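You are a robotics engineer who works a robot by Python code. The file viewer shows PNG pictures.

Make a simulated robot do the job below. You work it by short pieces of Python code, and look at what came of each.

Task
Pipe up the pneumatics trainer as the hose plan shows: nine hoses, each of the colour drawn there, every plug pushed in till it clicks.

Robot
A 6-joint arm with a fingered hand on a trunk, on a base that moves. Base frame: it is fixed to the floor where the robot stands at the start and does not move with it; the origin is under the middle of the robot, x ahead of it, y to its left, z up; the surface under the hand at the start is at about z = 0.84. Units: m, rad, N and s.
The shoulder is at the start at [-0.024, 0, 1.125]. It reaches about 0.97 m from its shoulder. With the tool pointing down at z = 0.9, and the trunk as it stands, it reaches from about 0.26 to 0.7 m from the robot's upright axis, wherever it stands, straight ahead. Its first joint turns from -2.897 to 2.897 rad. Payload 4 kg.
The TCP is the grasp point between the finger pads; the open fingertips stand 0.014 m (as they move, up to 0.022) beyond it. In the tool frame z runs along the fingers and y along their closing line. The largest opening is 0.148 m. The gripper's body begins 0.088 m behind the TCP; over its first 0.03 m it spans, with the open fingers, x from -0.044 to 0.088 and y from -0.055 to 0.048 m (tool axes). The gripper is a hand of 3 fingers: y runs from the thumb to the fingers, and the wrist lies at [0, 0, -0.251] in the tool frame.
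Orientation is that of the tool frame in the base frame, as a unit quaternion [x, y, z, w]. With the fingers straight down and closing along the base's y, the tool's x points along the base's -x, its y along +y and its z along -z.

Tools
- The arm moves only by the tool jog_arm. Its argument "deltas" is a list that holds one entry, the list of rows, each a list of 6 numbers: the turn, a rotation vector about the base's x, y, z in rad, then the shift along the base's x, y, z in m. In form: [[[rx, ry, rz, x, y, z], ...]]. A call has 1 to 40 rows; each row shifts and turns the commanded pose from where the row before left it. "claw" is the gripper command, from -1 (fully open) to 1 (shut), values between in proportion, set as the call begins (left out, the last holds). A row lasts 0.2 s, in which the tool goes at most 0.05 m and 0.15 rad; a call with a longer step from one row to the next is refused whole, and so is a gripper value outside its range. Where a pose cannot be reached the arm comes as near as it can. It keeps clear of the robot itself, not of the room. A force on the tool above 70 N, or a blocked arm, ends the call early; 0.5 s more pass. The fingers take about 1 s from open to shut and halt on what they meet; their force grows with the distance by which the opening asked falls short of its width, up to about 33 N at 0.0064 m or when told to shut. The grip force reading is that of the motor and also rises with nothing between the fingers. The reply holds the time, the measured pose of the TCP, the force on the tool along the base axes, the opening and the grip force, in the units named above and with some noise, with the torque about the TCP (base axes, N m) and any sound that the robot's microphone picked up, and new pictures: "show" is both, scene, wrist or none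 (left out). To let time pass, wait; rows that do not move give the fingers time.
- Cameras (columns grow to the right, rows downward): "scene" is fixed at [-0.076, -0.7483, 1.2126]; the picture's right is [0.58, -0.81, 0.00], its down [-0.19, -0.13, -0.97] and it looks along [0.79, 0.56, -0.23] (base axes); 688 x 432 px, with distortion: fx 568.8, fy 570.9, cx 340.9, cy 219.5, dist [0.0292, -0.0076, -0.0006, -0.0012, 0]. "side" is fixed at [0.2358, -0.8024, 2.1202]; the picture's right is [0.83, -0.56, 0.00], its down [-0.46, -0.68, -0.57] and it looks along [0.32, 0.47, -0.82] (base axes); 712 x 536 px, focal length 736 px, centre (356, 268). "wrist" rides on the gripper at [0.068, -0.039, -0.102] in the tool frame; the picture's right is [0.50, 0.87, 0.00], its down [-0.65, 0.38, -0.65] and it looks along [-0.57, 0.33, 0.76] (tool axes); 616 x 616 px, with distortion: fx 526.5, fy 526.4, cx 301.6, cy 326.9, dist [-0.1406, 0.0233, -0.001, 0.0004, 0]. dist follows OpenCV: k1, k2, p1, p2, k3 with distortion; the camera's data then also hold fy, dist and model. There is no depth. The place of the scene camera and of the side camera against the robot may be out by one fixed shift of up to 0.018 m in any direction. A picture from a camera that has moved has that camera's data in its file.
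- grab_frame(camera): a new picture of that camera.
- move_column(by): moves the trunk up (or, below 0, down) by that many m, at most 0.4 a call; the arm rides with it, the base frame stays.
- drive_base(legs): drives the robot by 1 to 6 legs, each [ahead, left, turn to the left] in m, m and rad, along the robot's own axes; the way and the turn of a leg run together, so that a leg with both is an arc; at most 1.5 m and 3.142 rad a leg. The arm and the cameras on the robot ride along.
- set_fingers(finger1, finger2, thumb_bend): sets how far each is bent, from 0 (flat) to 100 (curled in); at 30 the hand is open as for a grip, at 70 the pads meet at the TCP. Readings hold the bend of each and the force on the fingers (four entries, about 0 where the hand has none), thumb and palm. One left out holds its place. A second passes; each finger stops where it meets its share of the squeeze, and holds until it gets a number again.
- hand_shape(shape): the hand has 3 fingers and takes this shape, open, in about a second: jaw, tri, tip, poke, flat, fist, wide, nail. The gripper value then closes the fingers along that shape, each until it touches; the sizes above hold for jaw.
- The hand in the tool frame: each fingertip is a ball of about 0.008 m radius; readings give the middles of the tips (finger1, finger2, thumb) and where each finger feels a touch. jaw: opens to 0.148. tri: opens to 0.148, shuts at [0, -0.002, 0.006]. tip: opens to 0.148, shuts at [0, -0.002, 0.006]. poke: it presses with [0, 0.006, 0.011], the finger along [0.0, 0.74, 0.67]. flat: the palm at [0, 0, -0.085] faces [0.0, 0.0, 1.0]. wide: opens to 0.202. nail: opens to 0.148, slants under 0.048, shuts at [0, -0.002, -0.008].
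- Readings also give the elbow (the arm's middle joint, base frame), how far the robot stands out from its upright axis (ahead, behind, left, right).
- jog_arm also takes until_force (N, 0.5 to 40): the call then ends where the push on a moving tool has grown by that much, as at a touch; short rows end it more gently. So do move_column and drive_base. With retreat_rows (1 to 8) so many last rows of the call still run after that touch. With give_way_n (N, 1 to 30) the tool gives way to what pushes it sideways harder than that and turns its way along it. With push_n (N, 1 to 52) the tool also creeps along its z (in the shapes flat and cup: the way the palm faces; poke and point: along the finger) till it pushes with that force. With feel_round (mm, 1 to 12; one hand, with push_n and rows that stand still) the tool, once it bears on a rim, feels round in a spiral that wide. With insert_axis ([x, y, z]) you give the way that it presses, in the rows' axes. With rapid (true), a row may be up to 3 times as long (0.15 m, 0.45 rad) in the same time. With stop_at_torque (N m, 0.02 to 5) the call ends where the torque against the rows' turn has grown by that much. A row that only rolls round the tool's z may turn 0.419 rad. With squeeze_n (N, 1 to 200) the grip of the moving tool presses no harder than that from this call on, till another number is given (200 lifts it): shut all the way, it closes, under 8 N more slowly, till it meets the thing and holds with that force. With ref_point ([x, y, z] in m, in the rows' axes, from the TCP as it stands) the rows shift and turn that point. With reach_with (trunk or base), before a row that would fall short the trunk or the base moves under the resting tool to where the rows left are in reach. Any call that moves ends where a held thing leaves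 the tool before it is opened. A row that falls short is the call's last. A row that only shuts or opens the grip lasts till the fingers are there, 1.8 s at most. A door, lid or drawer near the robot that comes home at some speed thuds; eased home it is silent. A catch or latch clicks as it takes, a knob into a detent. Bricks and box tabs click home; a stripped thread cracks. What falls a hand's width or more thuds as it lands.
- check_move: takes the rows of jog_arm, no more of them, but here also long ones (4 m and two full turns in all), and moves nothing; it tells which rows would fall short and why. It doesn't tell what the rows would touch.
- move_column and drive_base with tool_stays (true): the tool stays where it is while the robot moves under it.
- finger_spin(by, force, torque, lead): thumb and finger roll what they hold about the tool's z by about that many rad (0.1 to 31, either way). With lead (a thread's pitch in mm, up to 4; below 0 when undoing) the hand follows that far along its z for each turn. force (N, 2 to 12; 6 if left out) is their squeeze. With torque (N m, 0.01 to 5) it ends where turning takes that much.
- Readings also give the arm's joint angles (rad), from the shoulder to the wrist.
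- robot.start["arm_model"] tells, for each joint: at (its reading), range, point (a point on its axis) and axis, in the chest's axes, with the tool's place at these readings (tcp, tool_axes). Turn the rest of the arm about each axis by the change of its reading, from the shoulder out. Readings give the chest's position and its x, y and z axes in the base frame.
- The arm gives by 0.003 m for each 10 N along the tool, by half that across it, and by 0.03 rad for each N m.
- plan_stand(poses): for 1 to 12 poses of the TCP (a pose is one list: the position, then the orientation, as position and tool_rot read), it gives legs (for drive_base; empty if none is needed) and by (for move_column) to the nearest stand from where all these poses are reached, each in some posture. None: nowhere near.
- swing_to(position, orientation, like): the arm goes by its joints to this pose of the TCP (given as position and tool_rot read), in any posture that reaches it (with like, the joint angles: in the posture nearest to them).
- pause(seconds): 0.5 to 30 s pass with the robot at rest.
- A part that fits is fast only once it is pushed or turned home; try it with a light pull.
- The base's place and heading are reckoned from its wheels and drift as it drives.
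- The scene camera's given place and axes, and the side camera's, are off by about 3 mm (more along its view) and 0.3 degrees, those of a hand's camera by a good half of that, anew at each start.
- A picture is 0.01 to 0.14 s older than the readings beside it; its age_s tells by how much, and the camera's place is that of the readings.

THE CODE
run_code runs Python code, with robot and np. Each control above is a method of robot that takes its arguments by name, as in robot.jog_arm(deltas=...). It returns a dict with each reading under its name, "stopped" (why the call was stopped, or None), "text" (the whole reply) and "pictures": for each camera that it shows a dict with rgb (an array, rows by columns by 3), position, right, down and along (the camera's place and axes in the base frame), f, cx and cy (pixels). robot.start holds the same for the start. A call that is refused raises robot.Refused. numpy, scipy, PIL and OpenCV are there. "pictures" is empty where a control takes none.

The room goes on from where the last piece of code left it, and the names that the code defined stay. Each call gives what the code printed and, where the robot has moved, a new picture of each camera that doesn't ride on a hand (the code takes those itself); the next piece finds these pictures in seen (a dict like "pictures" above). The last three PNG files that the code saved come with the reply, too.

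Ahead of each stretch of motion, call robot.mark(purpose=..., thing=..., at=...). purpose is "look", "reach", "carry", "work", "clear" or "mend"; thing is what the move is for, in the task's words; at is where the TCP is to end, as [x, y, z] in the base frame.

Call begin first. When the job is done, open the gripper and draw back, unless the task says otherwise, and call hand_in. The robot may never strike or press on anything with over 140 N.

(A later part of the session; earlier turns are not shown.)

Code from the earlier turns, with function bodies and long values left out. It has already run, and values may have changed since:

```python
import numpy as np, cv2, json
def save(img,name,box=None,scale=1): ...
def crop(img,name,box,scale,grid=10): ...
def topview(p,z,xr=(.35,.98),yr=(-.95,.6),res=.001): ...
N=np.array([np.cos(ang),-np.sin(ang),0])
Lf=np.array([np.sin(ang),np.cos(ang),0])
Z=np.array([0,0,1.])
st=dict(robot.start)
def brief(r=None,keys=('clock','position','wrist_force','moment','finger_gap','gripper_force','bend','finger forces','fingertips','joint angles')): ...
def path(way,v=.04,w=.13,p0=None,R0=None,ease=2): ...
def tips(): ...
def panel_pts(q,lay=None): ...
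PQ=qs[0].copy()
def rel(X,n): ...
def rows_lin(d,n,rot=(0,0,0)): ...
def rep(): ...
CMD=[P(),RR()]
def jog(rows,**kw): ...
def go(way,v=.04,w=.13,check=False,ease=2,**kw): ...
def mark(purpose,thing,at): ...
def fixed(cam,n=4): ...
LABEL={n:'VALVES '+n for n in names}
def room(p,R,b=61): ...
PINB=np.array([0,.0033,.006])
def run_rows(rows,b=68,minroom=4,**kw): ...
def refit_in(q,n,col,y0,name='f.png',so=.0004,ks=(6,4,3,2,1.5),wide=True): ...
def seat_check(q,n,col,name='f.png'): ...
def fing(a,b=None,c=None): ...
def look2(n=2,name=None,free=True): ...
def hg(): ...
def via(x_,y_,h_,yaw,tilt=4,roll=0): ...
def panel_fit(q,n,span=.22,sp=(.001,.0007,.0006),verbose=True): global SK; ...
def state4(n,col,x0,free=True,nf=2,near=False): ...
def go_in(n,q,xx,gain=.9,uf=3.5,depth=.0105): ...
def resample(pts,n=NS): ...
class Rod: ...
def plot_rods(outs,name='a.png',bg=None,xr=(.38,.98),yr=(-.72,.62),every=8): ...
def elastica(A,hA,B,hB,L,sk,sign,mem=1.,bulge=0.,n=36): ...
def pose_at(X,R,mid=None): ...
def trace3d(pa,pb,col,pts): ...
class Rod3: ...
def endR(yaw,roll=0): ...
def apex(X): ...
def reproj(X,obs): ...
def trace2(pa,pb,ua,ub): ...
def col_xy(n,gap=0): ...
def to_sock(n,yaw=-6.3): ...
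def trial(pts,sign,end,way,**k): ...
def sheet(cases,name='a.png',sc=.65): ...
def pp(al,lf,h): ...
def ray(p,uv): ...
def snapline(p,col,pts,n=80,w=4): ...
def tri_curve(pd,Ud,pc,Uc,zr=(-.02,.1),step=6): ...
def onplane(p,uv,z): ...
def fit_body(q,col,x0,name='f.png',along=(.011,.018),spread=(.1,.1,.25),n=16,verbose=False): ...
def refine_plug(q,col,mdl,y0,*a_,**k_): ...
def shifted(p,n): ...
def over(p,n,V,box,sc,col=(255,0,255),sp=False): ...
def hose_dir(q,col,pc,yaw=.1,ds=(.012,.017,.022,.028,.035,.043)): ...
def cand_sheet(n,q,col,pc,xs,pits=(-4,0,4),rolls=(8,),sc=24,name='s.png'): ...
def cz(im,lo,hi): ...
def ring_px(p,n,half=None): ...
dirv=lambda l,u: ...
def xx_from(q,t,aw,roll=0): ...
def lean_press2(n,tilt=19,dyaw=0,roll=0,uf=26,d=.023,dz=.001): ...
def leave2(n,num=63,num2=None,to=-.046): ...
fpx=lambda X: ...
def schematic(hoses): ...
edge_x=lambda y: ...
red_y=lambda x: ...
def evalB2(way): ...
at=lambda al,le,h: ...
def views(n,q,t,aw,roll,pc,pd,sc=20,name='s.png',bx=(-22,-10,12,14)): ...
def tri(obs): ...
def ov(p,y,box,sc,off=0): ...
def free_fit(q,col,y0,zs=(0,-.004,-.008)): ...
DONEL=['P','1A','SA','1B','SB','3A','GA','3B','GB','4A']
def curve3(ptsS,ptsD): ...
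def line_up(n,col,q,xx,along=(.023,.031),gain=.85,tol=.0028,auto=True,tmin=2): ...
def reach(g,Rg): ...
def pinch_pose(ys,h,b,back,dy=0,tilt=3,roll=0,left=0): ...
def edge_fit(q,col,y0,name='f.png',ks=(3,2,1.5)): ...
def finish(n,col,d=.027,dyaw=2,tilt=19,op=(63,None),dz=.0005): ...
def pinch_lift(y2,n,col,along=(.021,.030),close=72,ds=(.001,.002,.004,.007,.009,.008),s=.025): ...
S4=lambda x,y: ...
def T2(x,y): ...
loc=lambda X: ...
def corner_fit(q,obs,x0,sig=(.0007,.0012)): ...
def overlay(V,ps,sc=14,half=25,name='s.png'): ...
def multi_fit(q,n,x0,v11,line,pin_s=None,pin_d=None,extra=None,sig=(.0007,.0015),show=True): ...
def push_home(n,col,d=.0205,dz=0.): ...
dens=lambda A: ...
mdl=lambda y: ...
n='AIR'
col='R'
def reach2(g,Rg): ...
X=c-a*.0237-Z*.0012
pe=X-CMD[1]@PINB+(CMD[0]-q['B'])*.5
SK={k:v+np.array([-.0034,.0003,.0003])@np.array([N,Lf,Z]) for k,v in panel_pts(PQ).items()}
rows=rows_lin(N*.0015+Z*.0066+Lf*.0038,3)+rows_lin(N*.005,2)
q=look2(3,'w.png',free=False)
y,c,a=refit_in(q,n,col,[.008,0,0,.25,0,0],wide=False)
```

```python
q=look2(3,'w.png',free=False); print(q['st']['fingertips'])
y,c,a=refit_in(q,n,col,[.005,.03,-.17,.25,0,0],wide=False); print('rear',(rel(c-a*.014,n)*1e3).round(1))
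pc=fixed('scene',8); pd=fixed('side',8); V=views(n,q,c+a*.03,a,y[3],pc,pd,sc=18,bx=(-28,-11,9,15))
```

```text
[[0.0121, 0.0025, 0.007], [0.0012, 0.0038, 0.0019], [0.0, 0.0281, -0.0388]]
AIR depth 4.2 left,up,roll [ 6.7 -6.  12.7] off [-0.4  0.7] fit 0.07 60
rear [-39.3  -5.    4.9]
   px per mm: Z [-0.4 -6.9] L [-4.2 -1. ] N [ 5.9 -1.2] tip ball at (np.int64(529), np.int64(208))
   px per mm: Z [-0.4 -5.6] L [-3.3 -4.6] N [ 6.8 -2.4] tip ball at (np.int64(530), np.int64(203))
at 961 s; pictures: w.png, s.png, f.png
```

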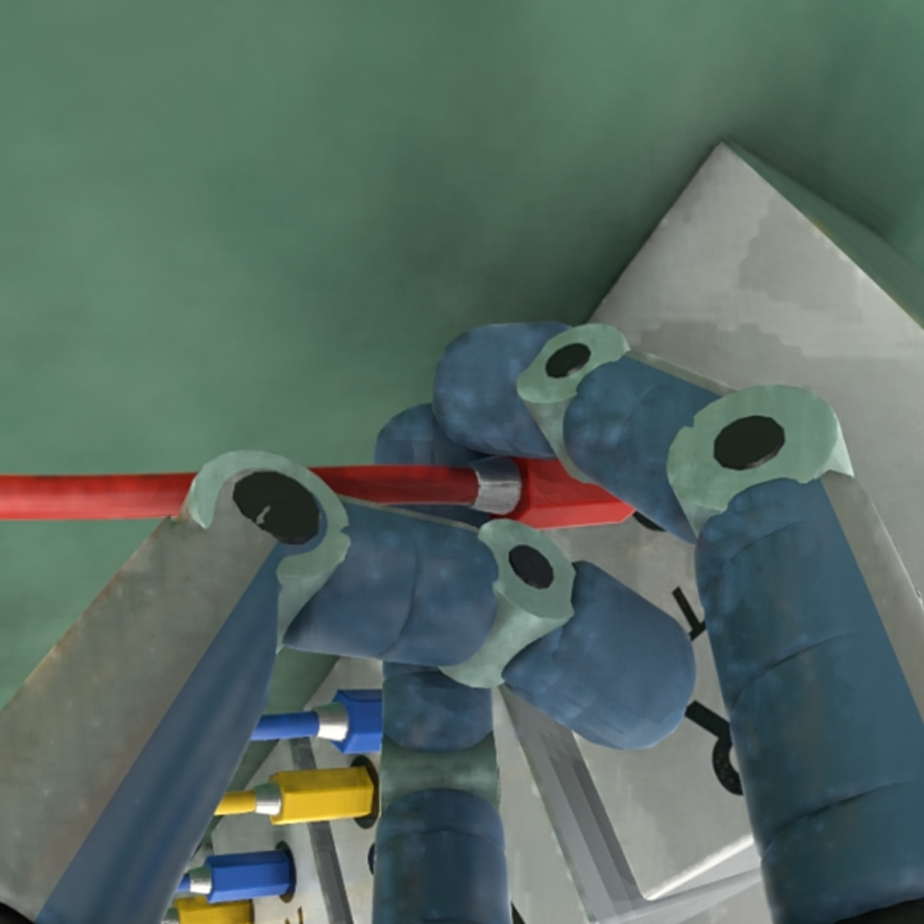

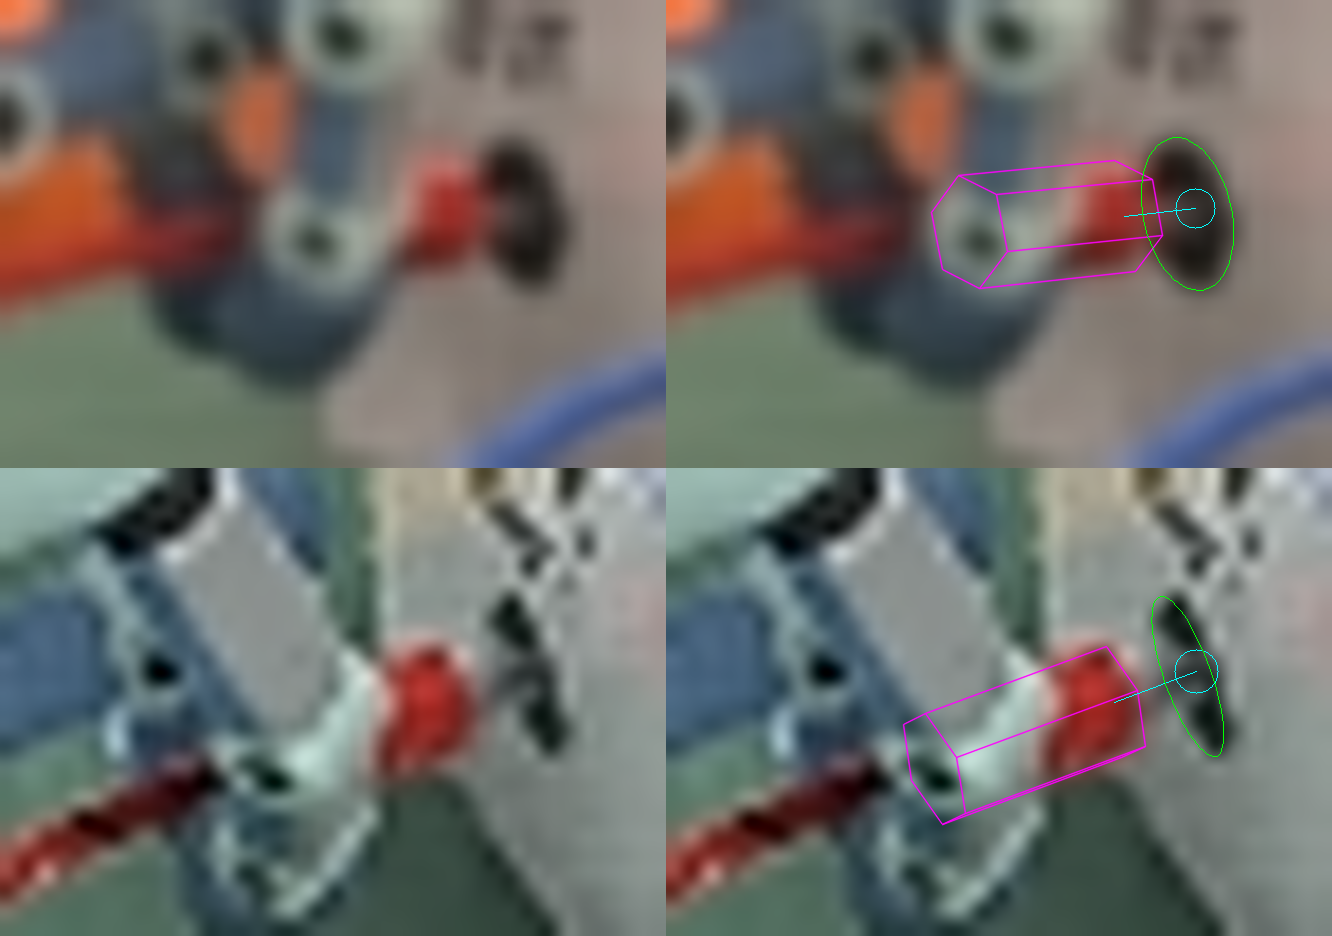

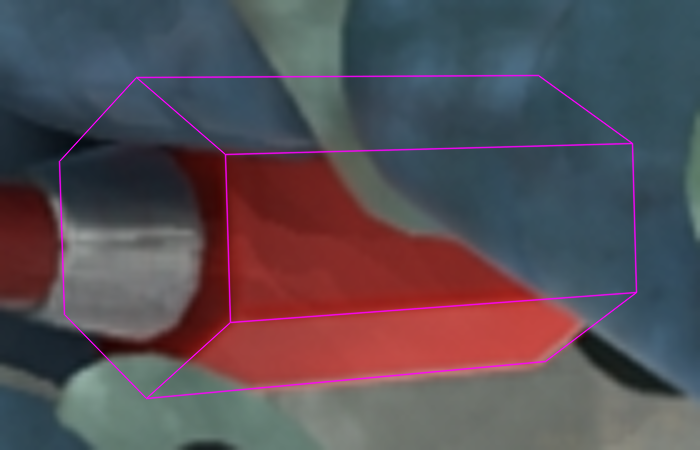

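```python
mark('work','plug into '+LABEL[n],CMD[0]+N*.007-Z*.0045+Lf*.004)
rows=rows_lin(N*.001-Z*.0045+Lf*.0042,3)+rows_lin(N*.007,3)
r=jog(rows,until_force=5); brief(keys=('clock','wrist_force','bend','finger forces','fingertips')); rep()
q=look2(3,'w.png',free=False); print([(rel(t_,n)*1e3).round(1) for t_ in tips()])
y,c,a=refit_in(q,n,col,[.008,.02,0,.22,0,0],wide=False); print('rear',(rel(c-a*.014,n)*1e3).round(1),'PINB',(rel(CMD[0]+CMD[1]@PINB,n)*1e3).round(1))
```

```text
stopped: stopped in row 6: the force on the tool changed by as much as was asked; the commanded pose now lies on the row's line, as far along as the tool got | clock: 962.6 | wrist_force: [-0.5, -0.8, -1.4] | bend: [71.0, 69.0, 100.0] | finger forces: [0.0, 2.2, 0.0, 0.0, 0.0, 0.0] | fingertips: [[0.006, 0.0018, 0.0052], [-0.0057, 0.0085, 0.0071], [0.0, 0.0281, -0.0388]]
  >> ['touch: [-, [-0.0032, 0.0093, 0.0015], -]', "joints allow a turn about the tool's z of: [2.094, -3.84]", "stopped in row 6: the force on the tool changed by as much as was asked; the commanded pose now lies on the row's line, as far along as the tool got"]
   tips rel [-41.8   2.7 -10. ] thumb [-35.8   2.1  40.1] F(N,L,Z) [-0.4 -0.9 -1.4]
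[array([-45.1,   8.6, -10.3]), array([-38.4,  -3.3,  -9.8]), array([-35.8,   2.1,  40.1])]
AIR depth 6.0 left,up,roll [-7.7 -3.4 10.9] off [ 0.1 -0. ] fit 0.09 74
rear [-37.6   5.1   2.2] PINB [-43.6   2.6 -10.5]
at 963 s; pictures: scene, side, w.png, f.png
```

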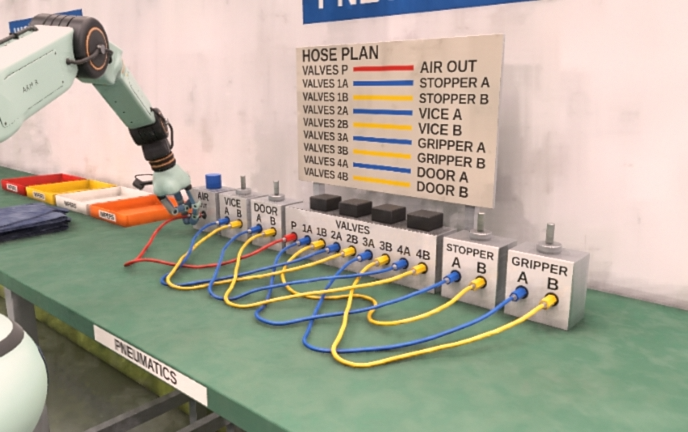

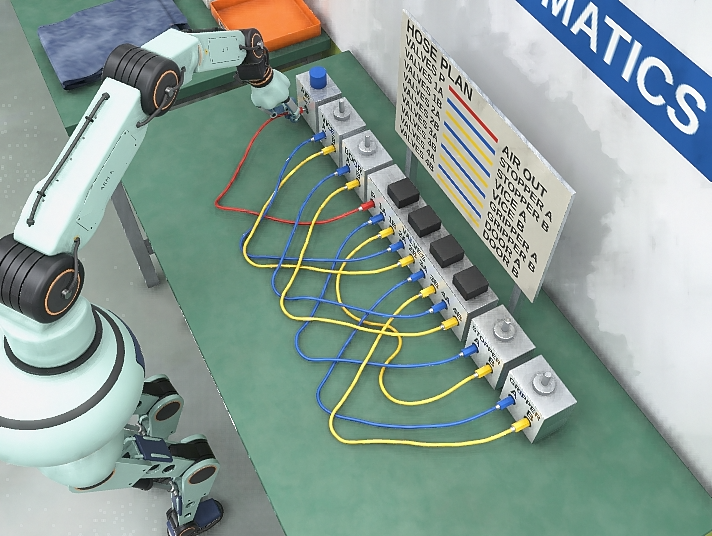

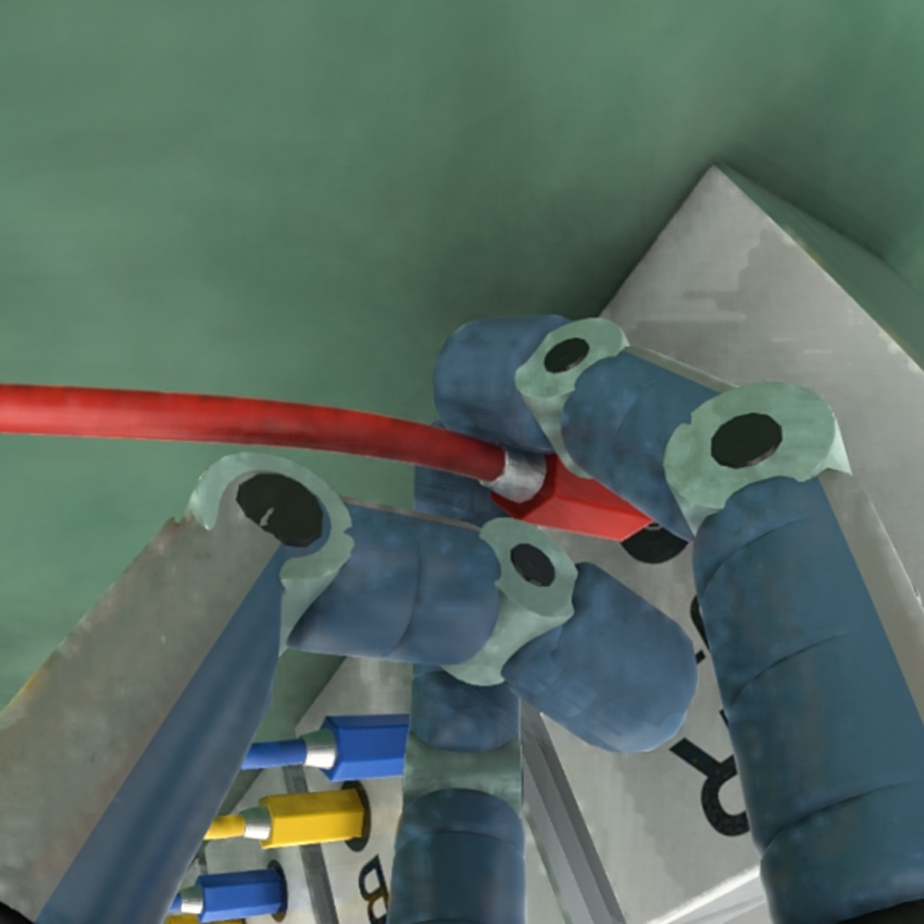

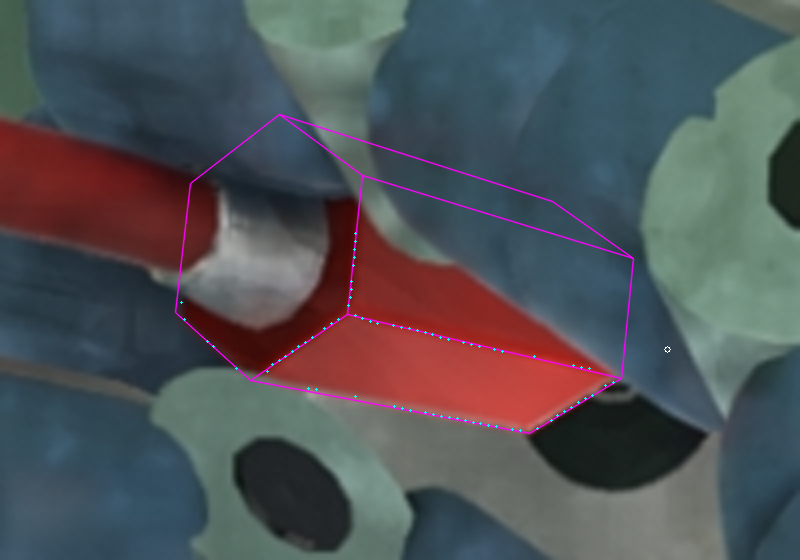

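```python
mark('mend','plug in '+LABEL[n],CMD[0])
fing(63); rep(); print(st['fingertips'],st['finger forces'])
q=look2(3,'w.png'); panel_fit(q,n); print([(rel(t_,n)*1e3).round(1) for t_ in tips()])
y,c,a=refit_in(q,n,col,[.006,0,.05,.2,0,0]); print('rear',(rel(c-a*.014,n)*1e3).round(1),'collar pinch',(rel(c-a*.0237,n)*1e3).round(1),'PINB now',(rel(q['B']+q['Rt']@PINB,n)*1e3).round(1),'CMD-B',((CMD[0]-q['B'])*1e3).round(1))
```

```text
tips rel [-36.1   2.6  -7.9] thumb [-36.1   2.1  39.7] F(N,L,Z) [0.2 0.2 0.4]
[[0.0186, 0.0109, 0.0062], [-0.0187, 0.0114, 0.0064], [-0.0002, 0.0277, -0.0383]] [0.1, 0.3, 0.1, 0.0, 0.0, 0.0]
   ring arcs {'AIR': 56, 'VB': 30, 'DA': 24} shift [-3.3 -0.1 -0.1]
[array([-36.1,  21.7,  -7.4]), array([-36.4, -15.6,  -7.7]), array([-36.2,   2.5,  40. ])]
AIR depth 3.5 left,up,roll [ 0.5  5.4 11.5] off [0.9 0.7] fit 0.14 150
rear [-40.4   0.6  -3.1] collar pinch [-50.    0.5  -4. ] PINB now [-43.5   2.9 -10.5] CMD-B [-0.2  0.1  0.3]
at 964 s; pictures: scene, side, w.png, f.png
```

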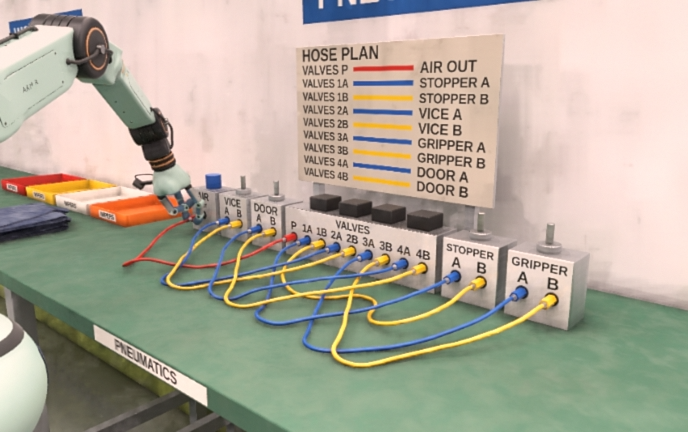

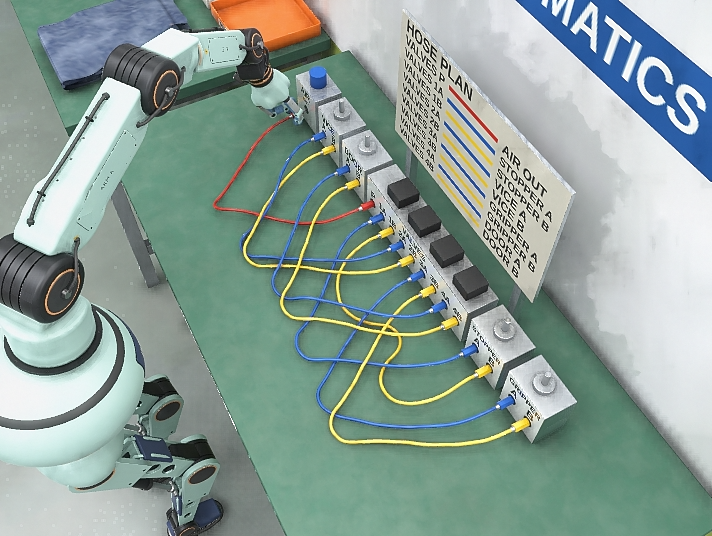

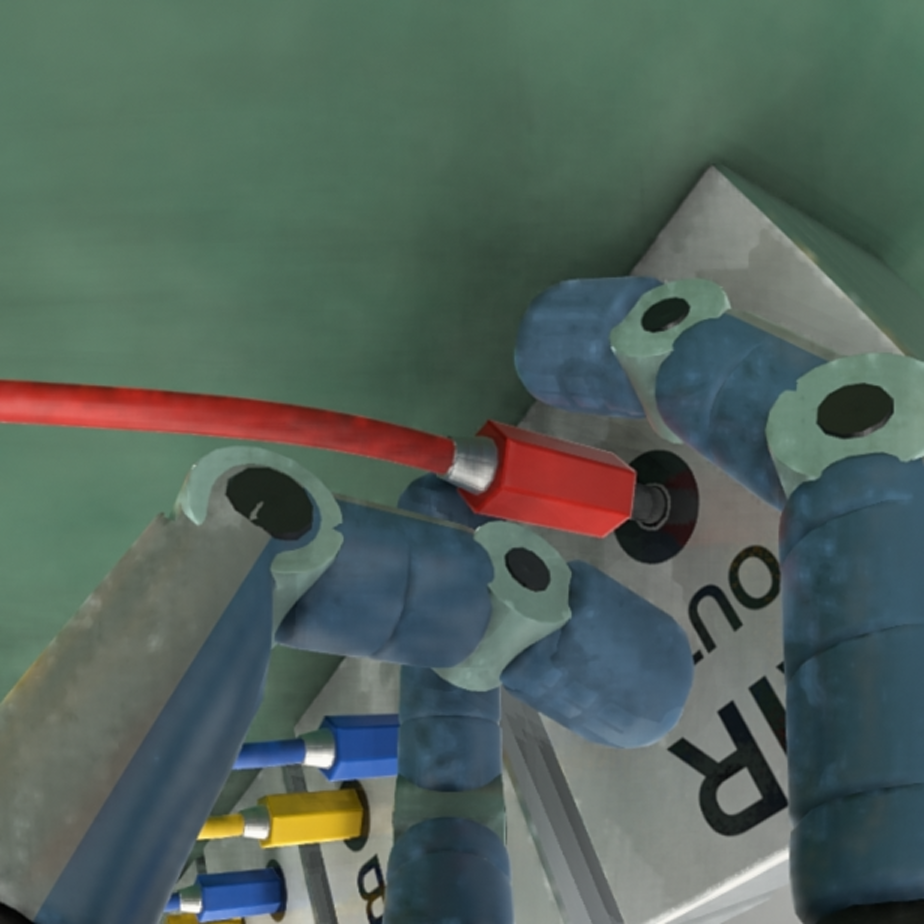

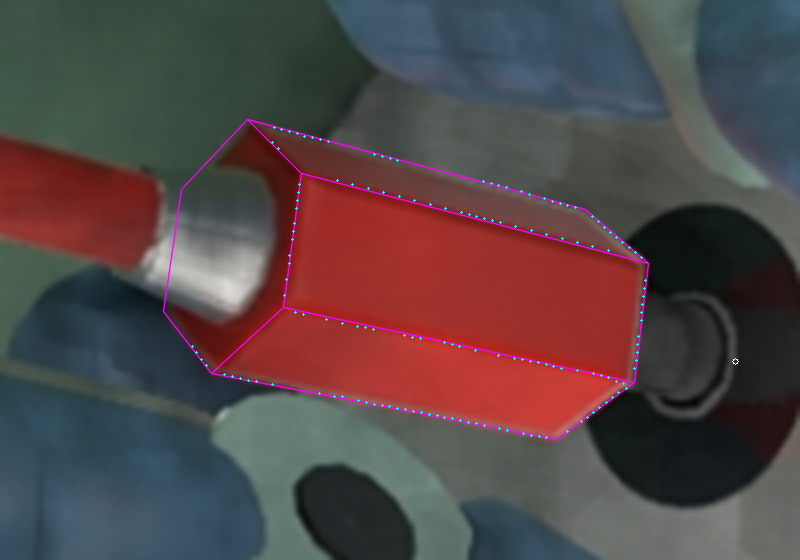

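```python
X=SK[n]+np.array([-.0485,-.002,-.0062])@np.array([N,Lf,Z]); pe=X-CMD[1]@PINB+(CMD[0]-q['B'])*.5
mark('reach','plug in '+LABEL[n],pe)
jog(rows_lin(-Lf*.0025+Z*.0005,1)+rows_lin(pe-CMD[0]+Lf*.0025-Z*.0005,2)); rep(); print(st['finger forces'])
q=look2(3,'w.png'); panel_fit(q,n); print([(rel(t_,n)*1e3).round(1) for t_ in tips()])
y,c,a=refit_in(q,n,col,[.004,0.04,.13,.2,0,0],so=.0002); print('rear',(rel(c-a*.014,n)*1e3).round(1),'collar contact',(rel(c-a*.018,n)*1e3).round(1),'collar pinch',(rel(c-a*.0237,n)*1e3).round(1),'PINB now',(rel(q['B']+q['Rt']@PINB,n)*1e3).round(1),'CMD-B',((CMD[0]-q['B'])*1e3).round(1))
```

```text
tips rel [-40.4  -0.3  -2.9] thumb [-40.5  -1.3  44.8] F(N,L,Z) [ 0.4 -0.9  0.3]
[0.0, 0.1, 0.0, 0.1, 0.0, 0.1]
   ring arcs {'AIR': 35, 'VB': 34, 'DA': 26} shift [-3.7  0.1  0.6]
[array([-40. ,  17.7,  -3.2]), array([-40. , -18.7,  -3.8]), array([-40.1,  -1.5,  44.2])]
AIR depth 4.6 left,up,roll [ 2.   6.4 11.9] off [ 0.5 -0.1] fit 0.13 127
rear [-39.1  -0.9  -4.5] collar contact [-43.1  -1.1  -4.9] collar pinch [-48.8  -1.3  -5.6] PINB now [-47.9  -1.5  -6.6] CMD-B [-0.4 -0.6 -0.1]
at 965 s; pictures: scene, side, w.png, f.png
```

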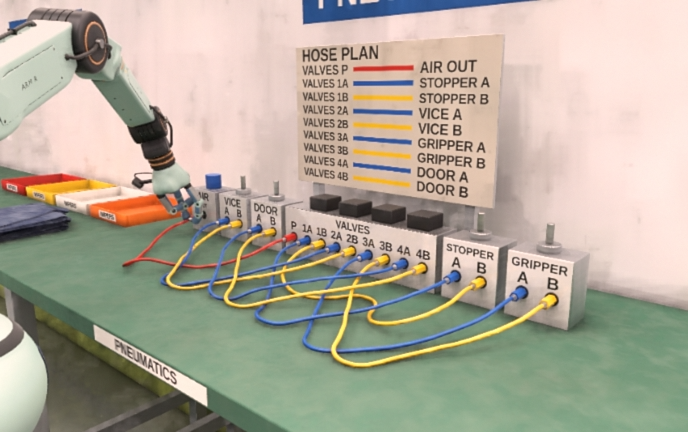

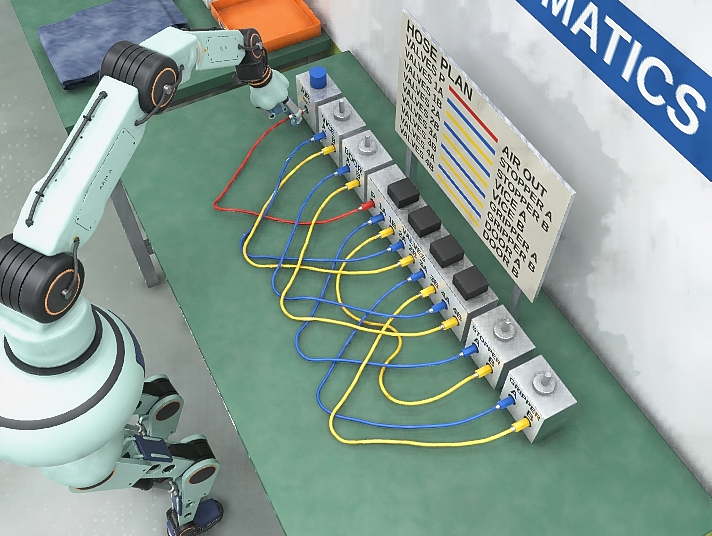

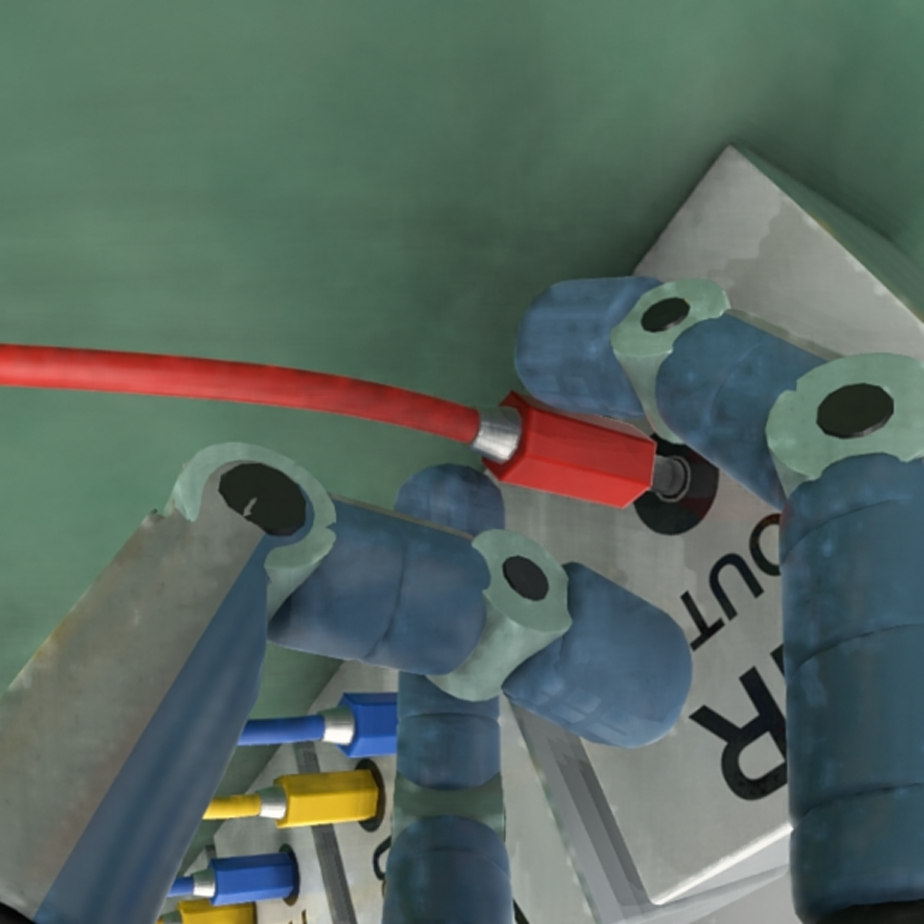

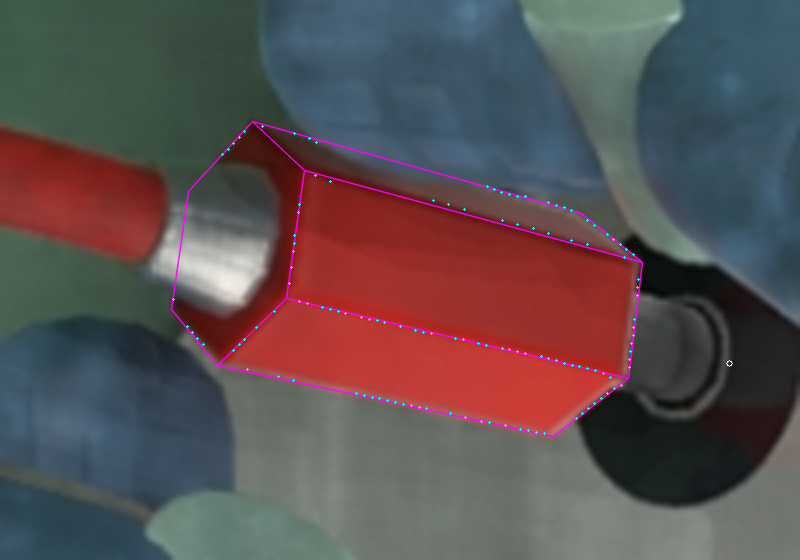

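```python
jog(rows_lin(Z*.001-N*.0004+Lf*.0007,1)); fing(70); rep(); print(st['fingertips'],st['finger forces'],st['bend'])
q=look2(3,'w.png',free=False); print([(rel(t_,n)*1e3).round(1) for t_ in tips()])
y,c,a=refit_in(q,n,col,y,wide=False,so=.0003); print('rear',(rel(c-a*.014,n)*1e3).round(1),'collar pinch',(rel(c-a*.0237,n)*1e3).round(1),'PINB',(rel(q['B']+q['Rt']@PINB,n)*1e3).round(1))
```

```text
tips rel [-48.7  -2.2  -5.5] thumb [-40.8  -1.9  46.4] F(N,L,Z) [-0.8 -0.4  0.7]
[[0.0083, 0.0026, 0.0059], [-0.0098, 0.0032, 0.0066], [0.0, 0.0283, -0.0397]] [3.5, 0.5, 0.0, 0.1, 0.1, 0.0] [70.0, 69.0, 100.0]
[array([-48.9,   6.9,  -5.2]), array([-48.5, -11.2,  -5.8]), array([-40.8,  -1.9,  46.4])]
AIR depth 4.5 left,up,roll [ 3.   6.9 12.3] off [ 0.3 -0.2] fit 0.05 54
rear [-39.1  -1.8  -5. ] collar pinch [-48.7  -2.3  -6.2] PINB [-49.1  -1.3  -5.9]
at 967 s; pictures: scene, side, w.png, f.png
```

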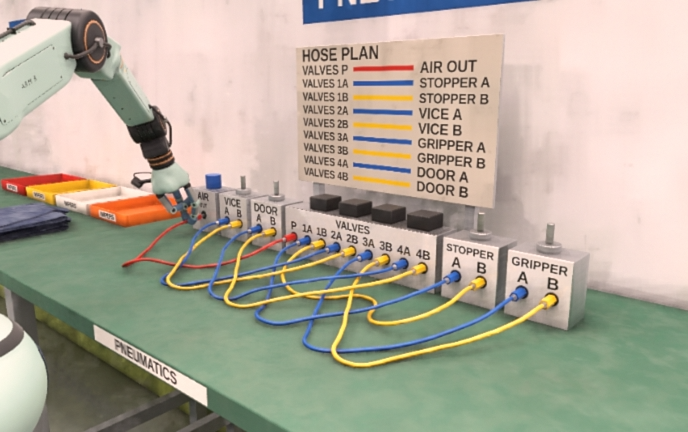

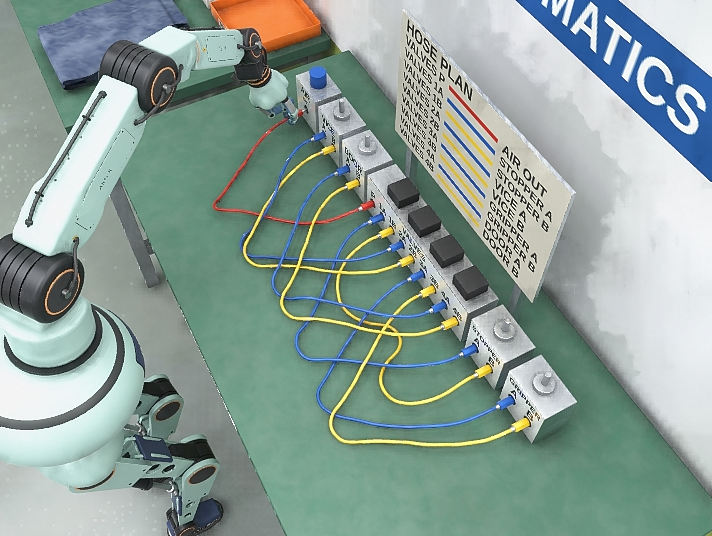

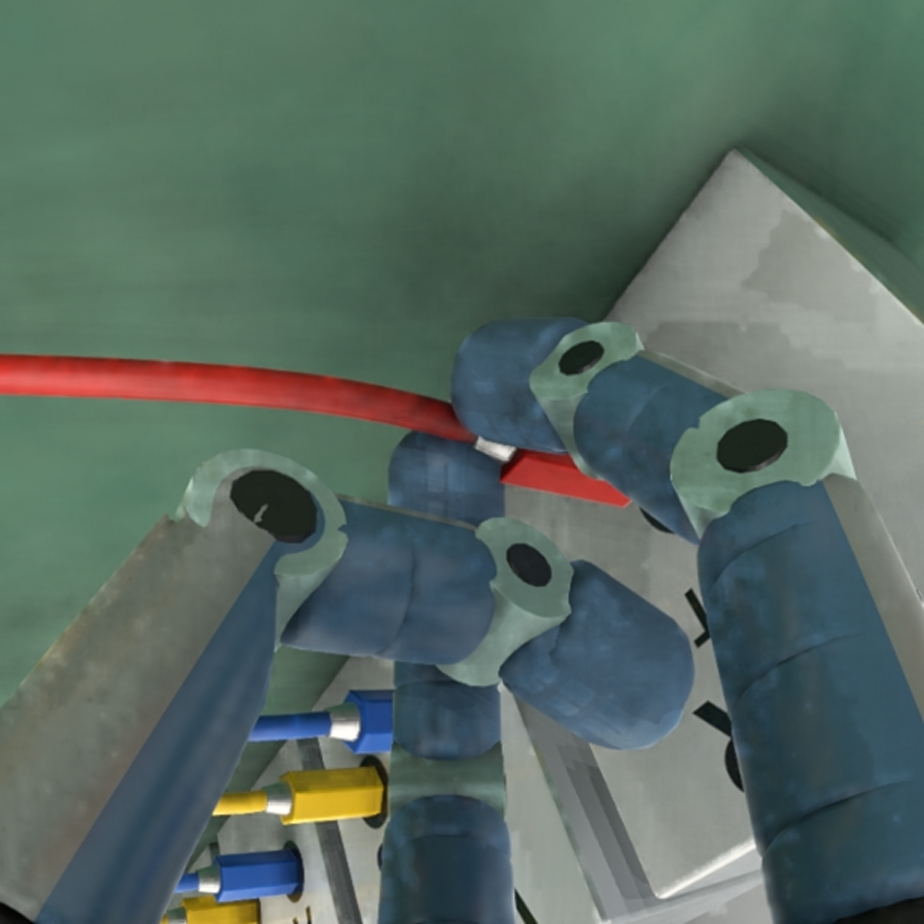

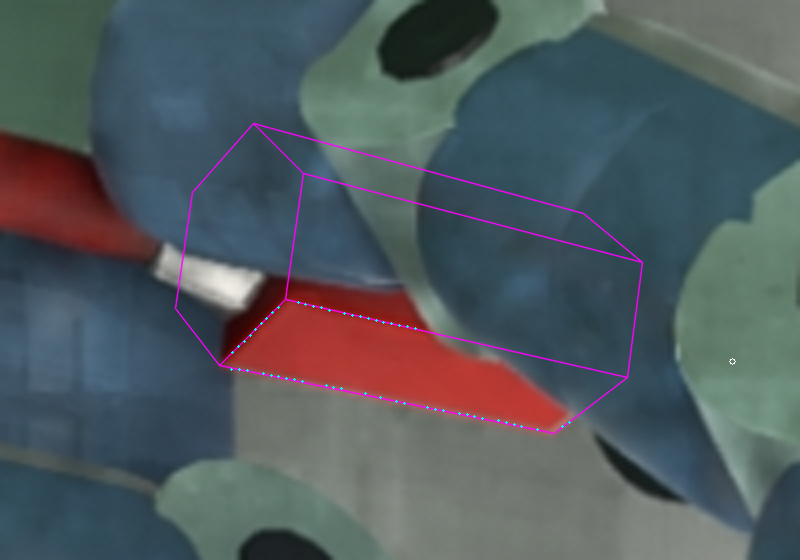

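```python
mark('work','plug into '+LABEL[n],CMD[0]+N*.013+Z*.0054+Lf*.001)
rows=rows_lin(N*.0025+Z*.0012,1)+rows_lin(N*.0035+Z*.0042+Lf*.001,2)+rows_lin(N*.0225,9)+[[0]*6]
r=jog(rows,until_force=26); brief(keys=('clock','wrist_force','bend','finger forces','fingertips')); rep(); sn='snap' in r['text']; print('snap',sn)
if sn:
    leave2(n); q=look2(2,'w.png'); DONEL.append(n); panel_fit(q,n); seat_check(q,n,col)
else:
    q=look2(3,'w.png',free=False); print([(rel(t_,n)*1e3).round(1) for t_ in tips()]); y,c,a=refit_in(q,n,col,[.008,0,0,.22,0,0],wide=False); print('rear',(rel(c-a*.014,n)*1e3).round(1),'PINB',(rel(CMD[0]+CMD[1]@PINB,n)*1e3).round(1))
```

```text
stopped: None | clock: 970.2 | wrist_force: [-20.5, 0.1, 2.8] | bend: [71.0, 71.0, 100.0] | finger forces: [7.2, 13.0, 0.1, 0.0, 0.0, 0.0] | fingertips: [[0.009, -0.0029, 0.006], [-0.0087, -0.0047, 0.006], [0.0007, 0.0277, -0.0376]]
  >> ['touch: [[0.0082, 0.0017, 0.0063], [-0.0065, 0.0021, 0.0075], -]', "joints allow a turn about the tool's z of: [2.094, -3.84]", 'heard: snap']
   tips rel [-34.1   0.5  -0.8] thumb [-19.2   0.5  50.9] F(N,L,Z) [-20.4  -2.2   2.8]
snap True
   tips rel [-38.6  -1.    3.1] thumb [-37.5  -0.8  50.6] F(N,L,Z) [-0.5 -0.1  0.1]
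[[0.0178, 0.0099, 0.006], [-0.0184, 0.0111, 0.0057], [0.0002, 0.0279, -0.0383]]
   ring arcs {'AIR': 25, 'VB': 41, 'DA': 24} shift [-3.1 -0.7 -0.1]
AIR ring pts 33 shift [0.  0.1] DEPTH 15.67 [ 0.3  0.7 14.6] [-0.02  0.05] fit 0.11 79
at 974 s; pictures: scene, side, w.png, f.png
```

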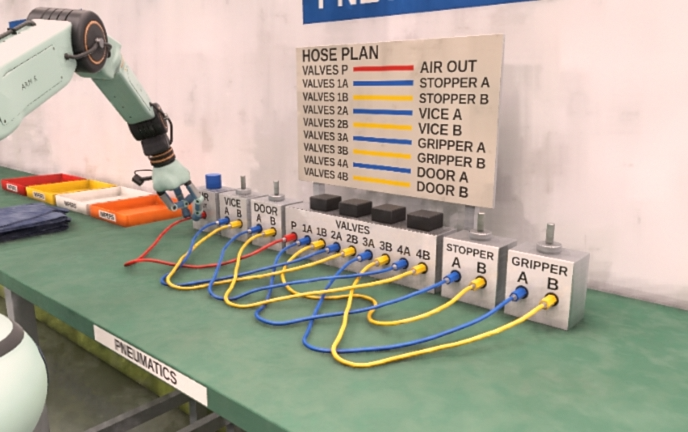

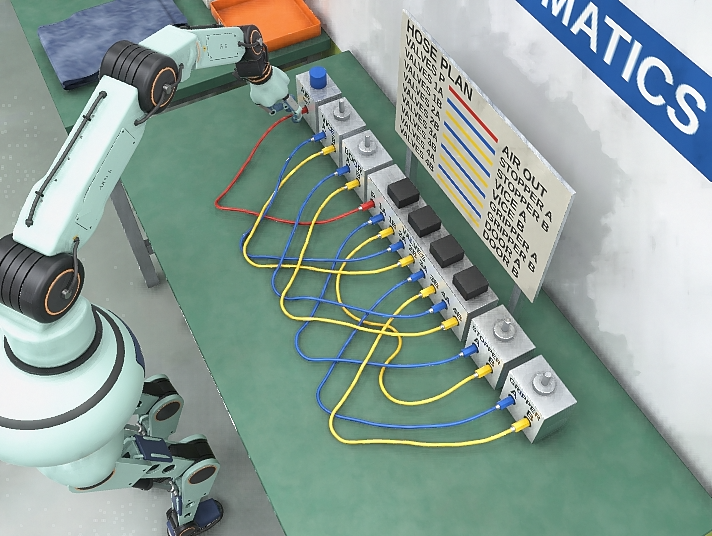

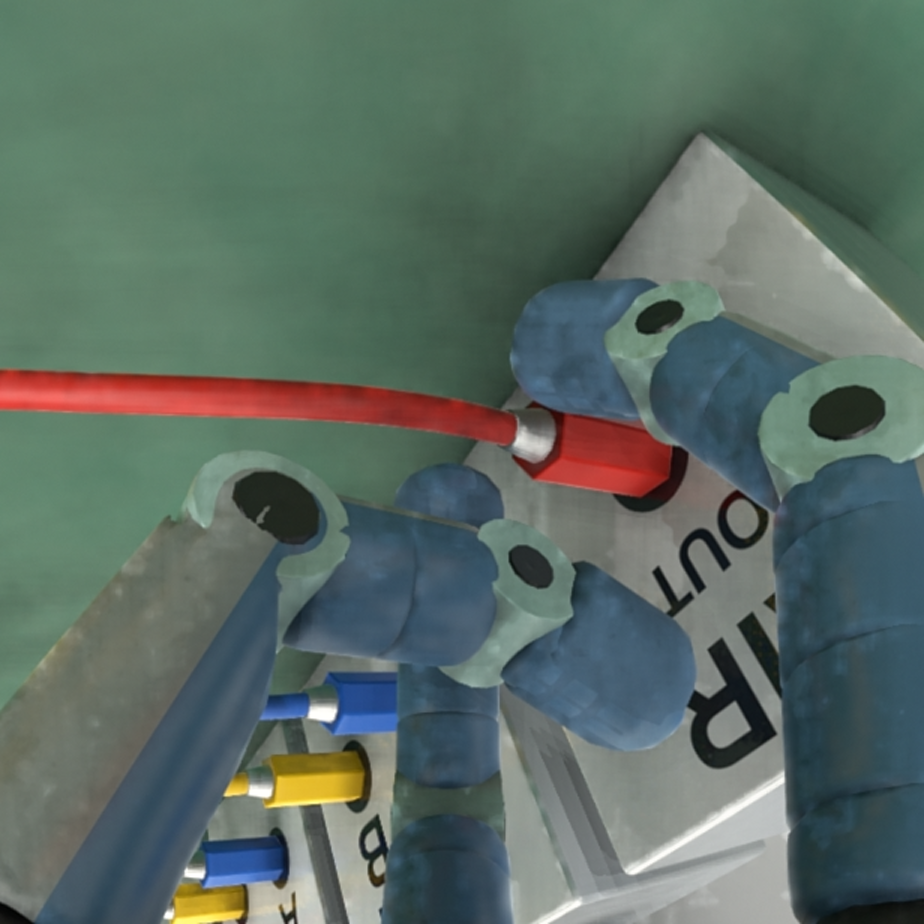

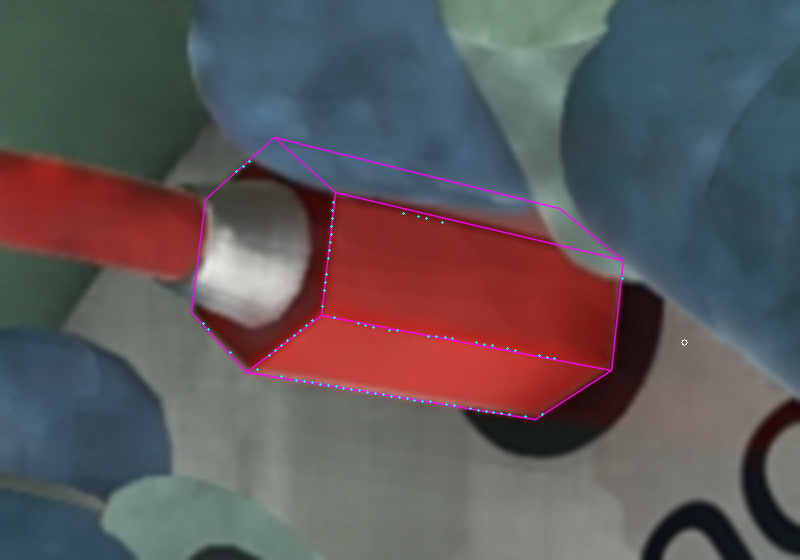

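```python
g,Rg=via(.60,.36,.24,20,8)
mark('clear','pneumatics trainer',g)
rows=path([(CMD[0]-N*.012+Z*.028,CMD[1]),via(.78,.372,.13,0,15),(g,Rg)],.04,.13,p0=CMD[0],R0=CMD[1])
h=np.cumsum([w_[5] for w_ in rows]); k=int(np.argmax(h>.075))+1; print(len(rows),k)
run_rows(rows[:k],b=63); r=jog(rows[k:],claw=-1); brief(keys=('clock','position','wrist_force','opening','bend','fingertips'))
pc=fixed('scene',8); pd=fixed('side',8)
save(crop(pc['rgb'],None,(110,160,600,380),3,0),'s.png'); save(topview(pd,.86,xr=(.44,.93),yr=(-.62,.44),res=.0007),'d.png'); save(crop(pc['rgb'],None,(290,30,510,215),4,0),'f.png')
```

```text
11 4
4 rows, least room 33.8 every row is in reach
stopped: None | clock: 976.0 | wrist_force: [0.2, -0.1, 0.5] | bend: [63.0, 63.0, 100.0] | finger forces: [0.0, 0.0, 0.1, 0.0, 0.1, 0.0] | fingertips: [[0.0178, 0.0099, 0.006], [-0.0184, 0.0111, 0.0057], [0.0002, 0.029, -0.0388]] | joint angles: [-0.565, 0.686, 0.0, 1.319, -0.298, 0.817, 0.756]
  >> ["joints allow a turn about the tool's z of: [2.269, -3.665]"]
stopped: None | clock: 977.9 | position: [0.5899, 0.3572, 1.0869] | wrist_force: [0.2, -0.9, -0.4] | bend: [30.0, 30.0, 29.0] | fingertips: [[0.0712, 0.0412, 0.0062], [-0.0711, 0.0406, 0.005], [0.0004, -0.0815, 0.0061]]
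  >> ["joints allow a turn about the tool's z of: [2.443, -3.316]"]
at 978 s; pictures: scene, side, s.png, d.png, f.png
```

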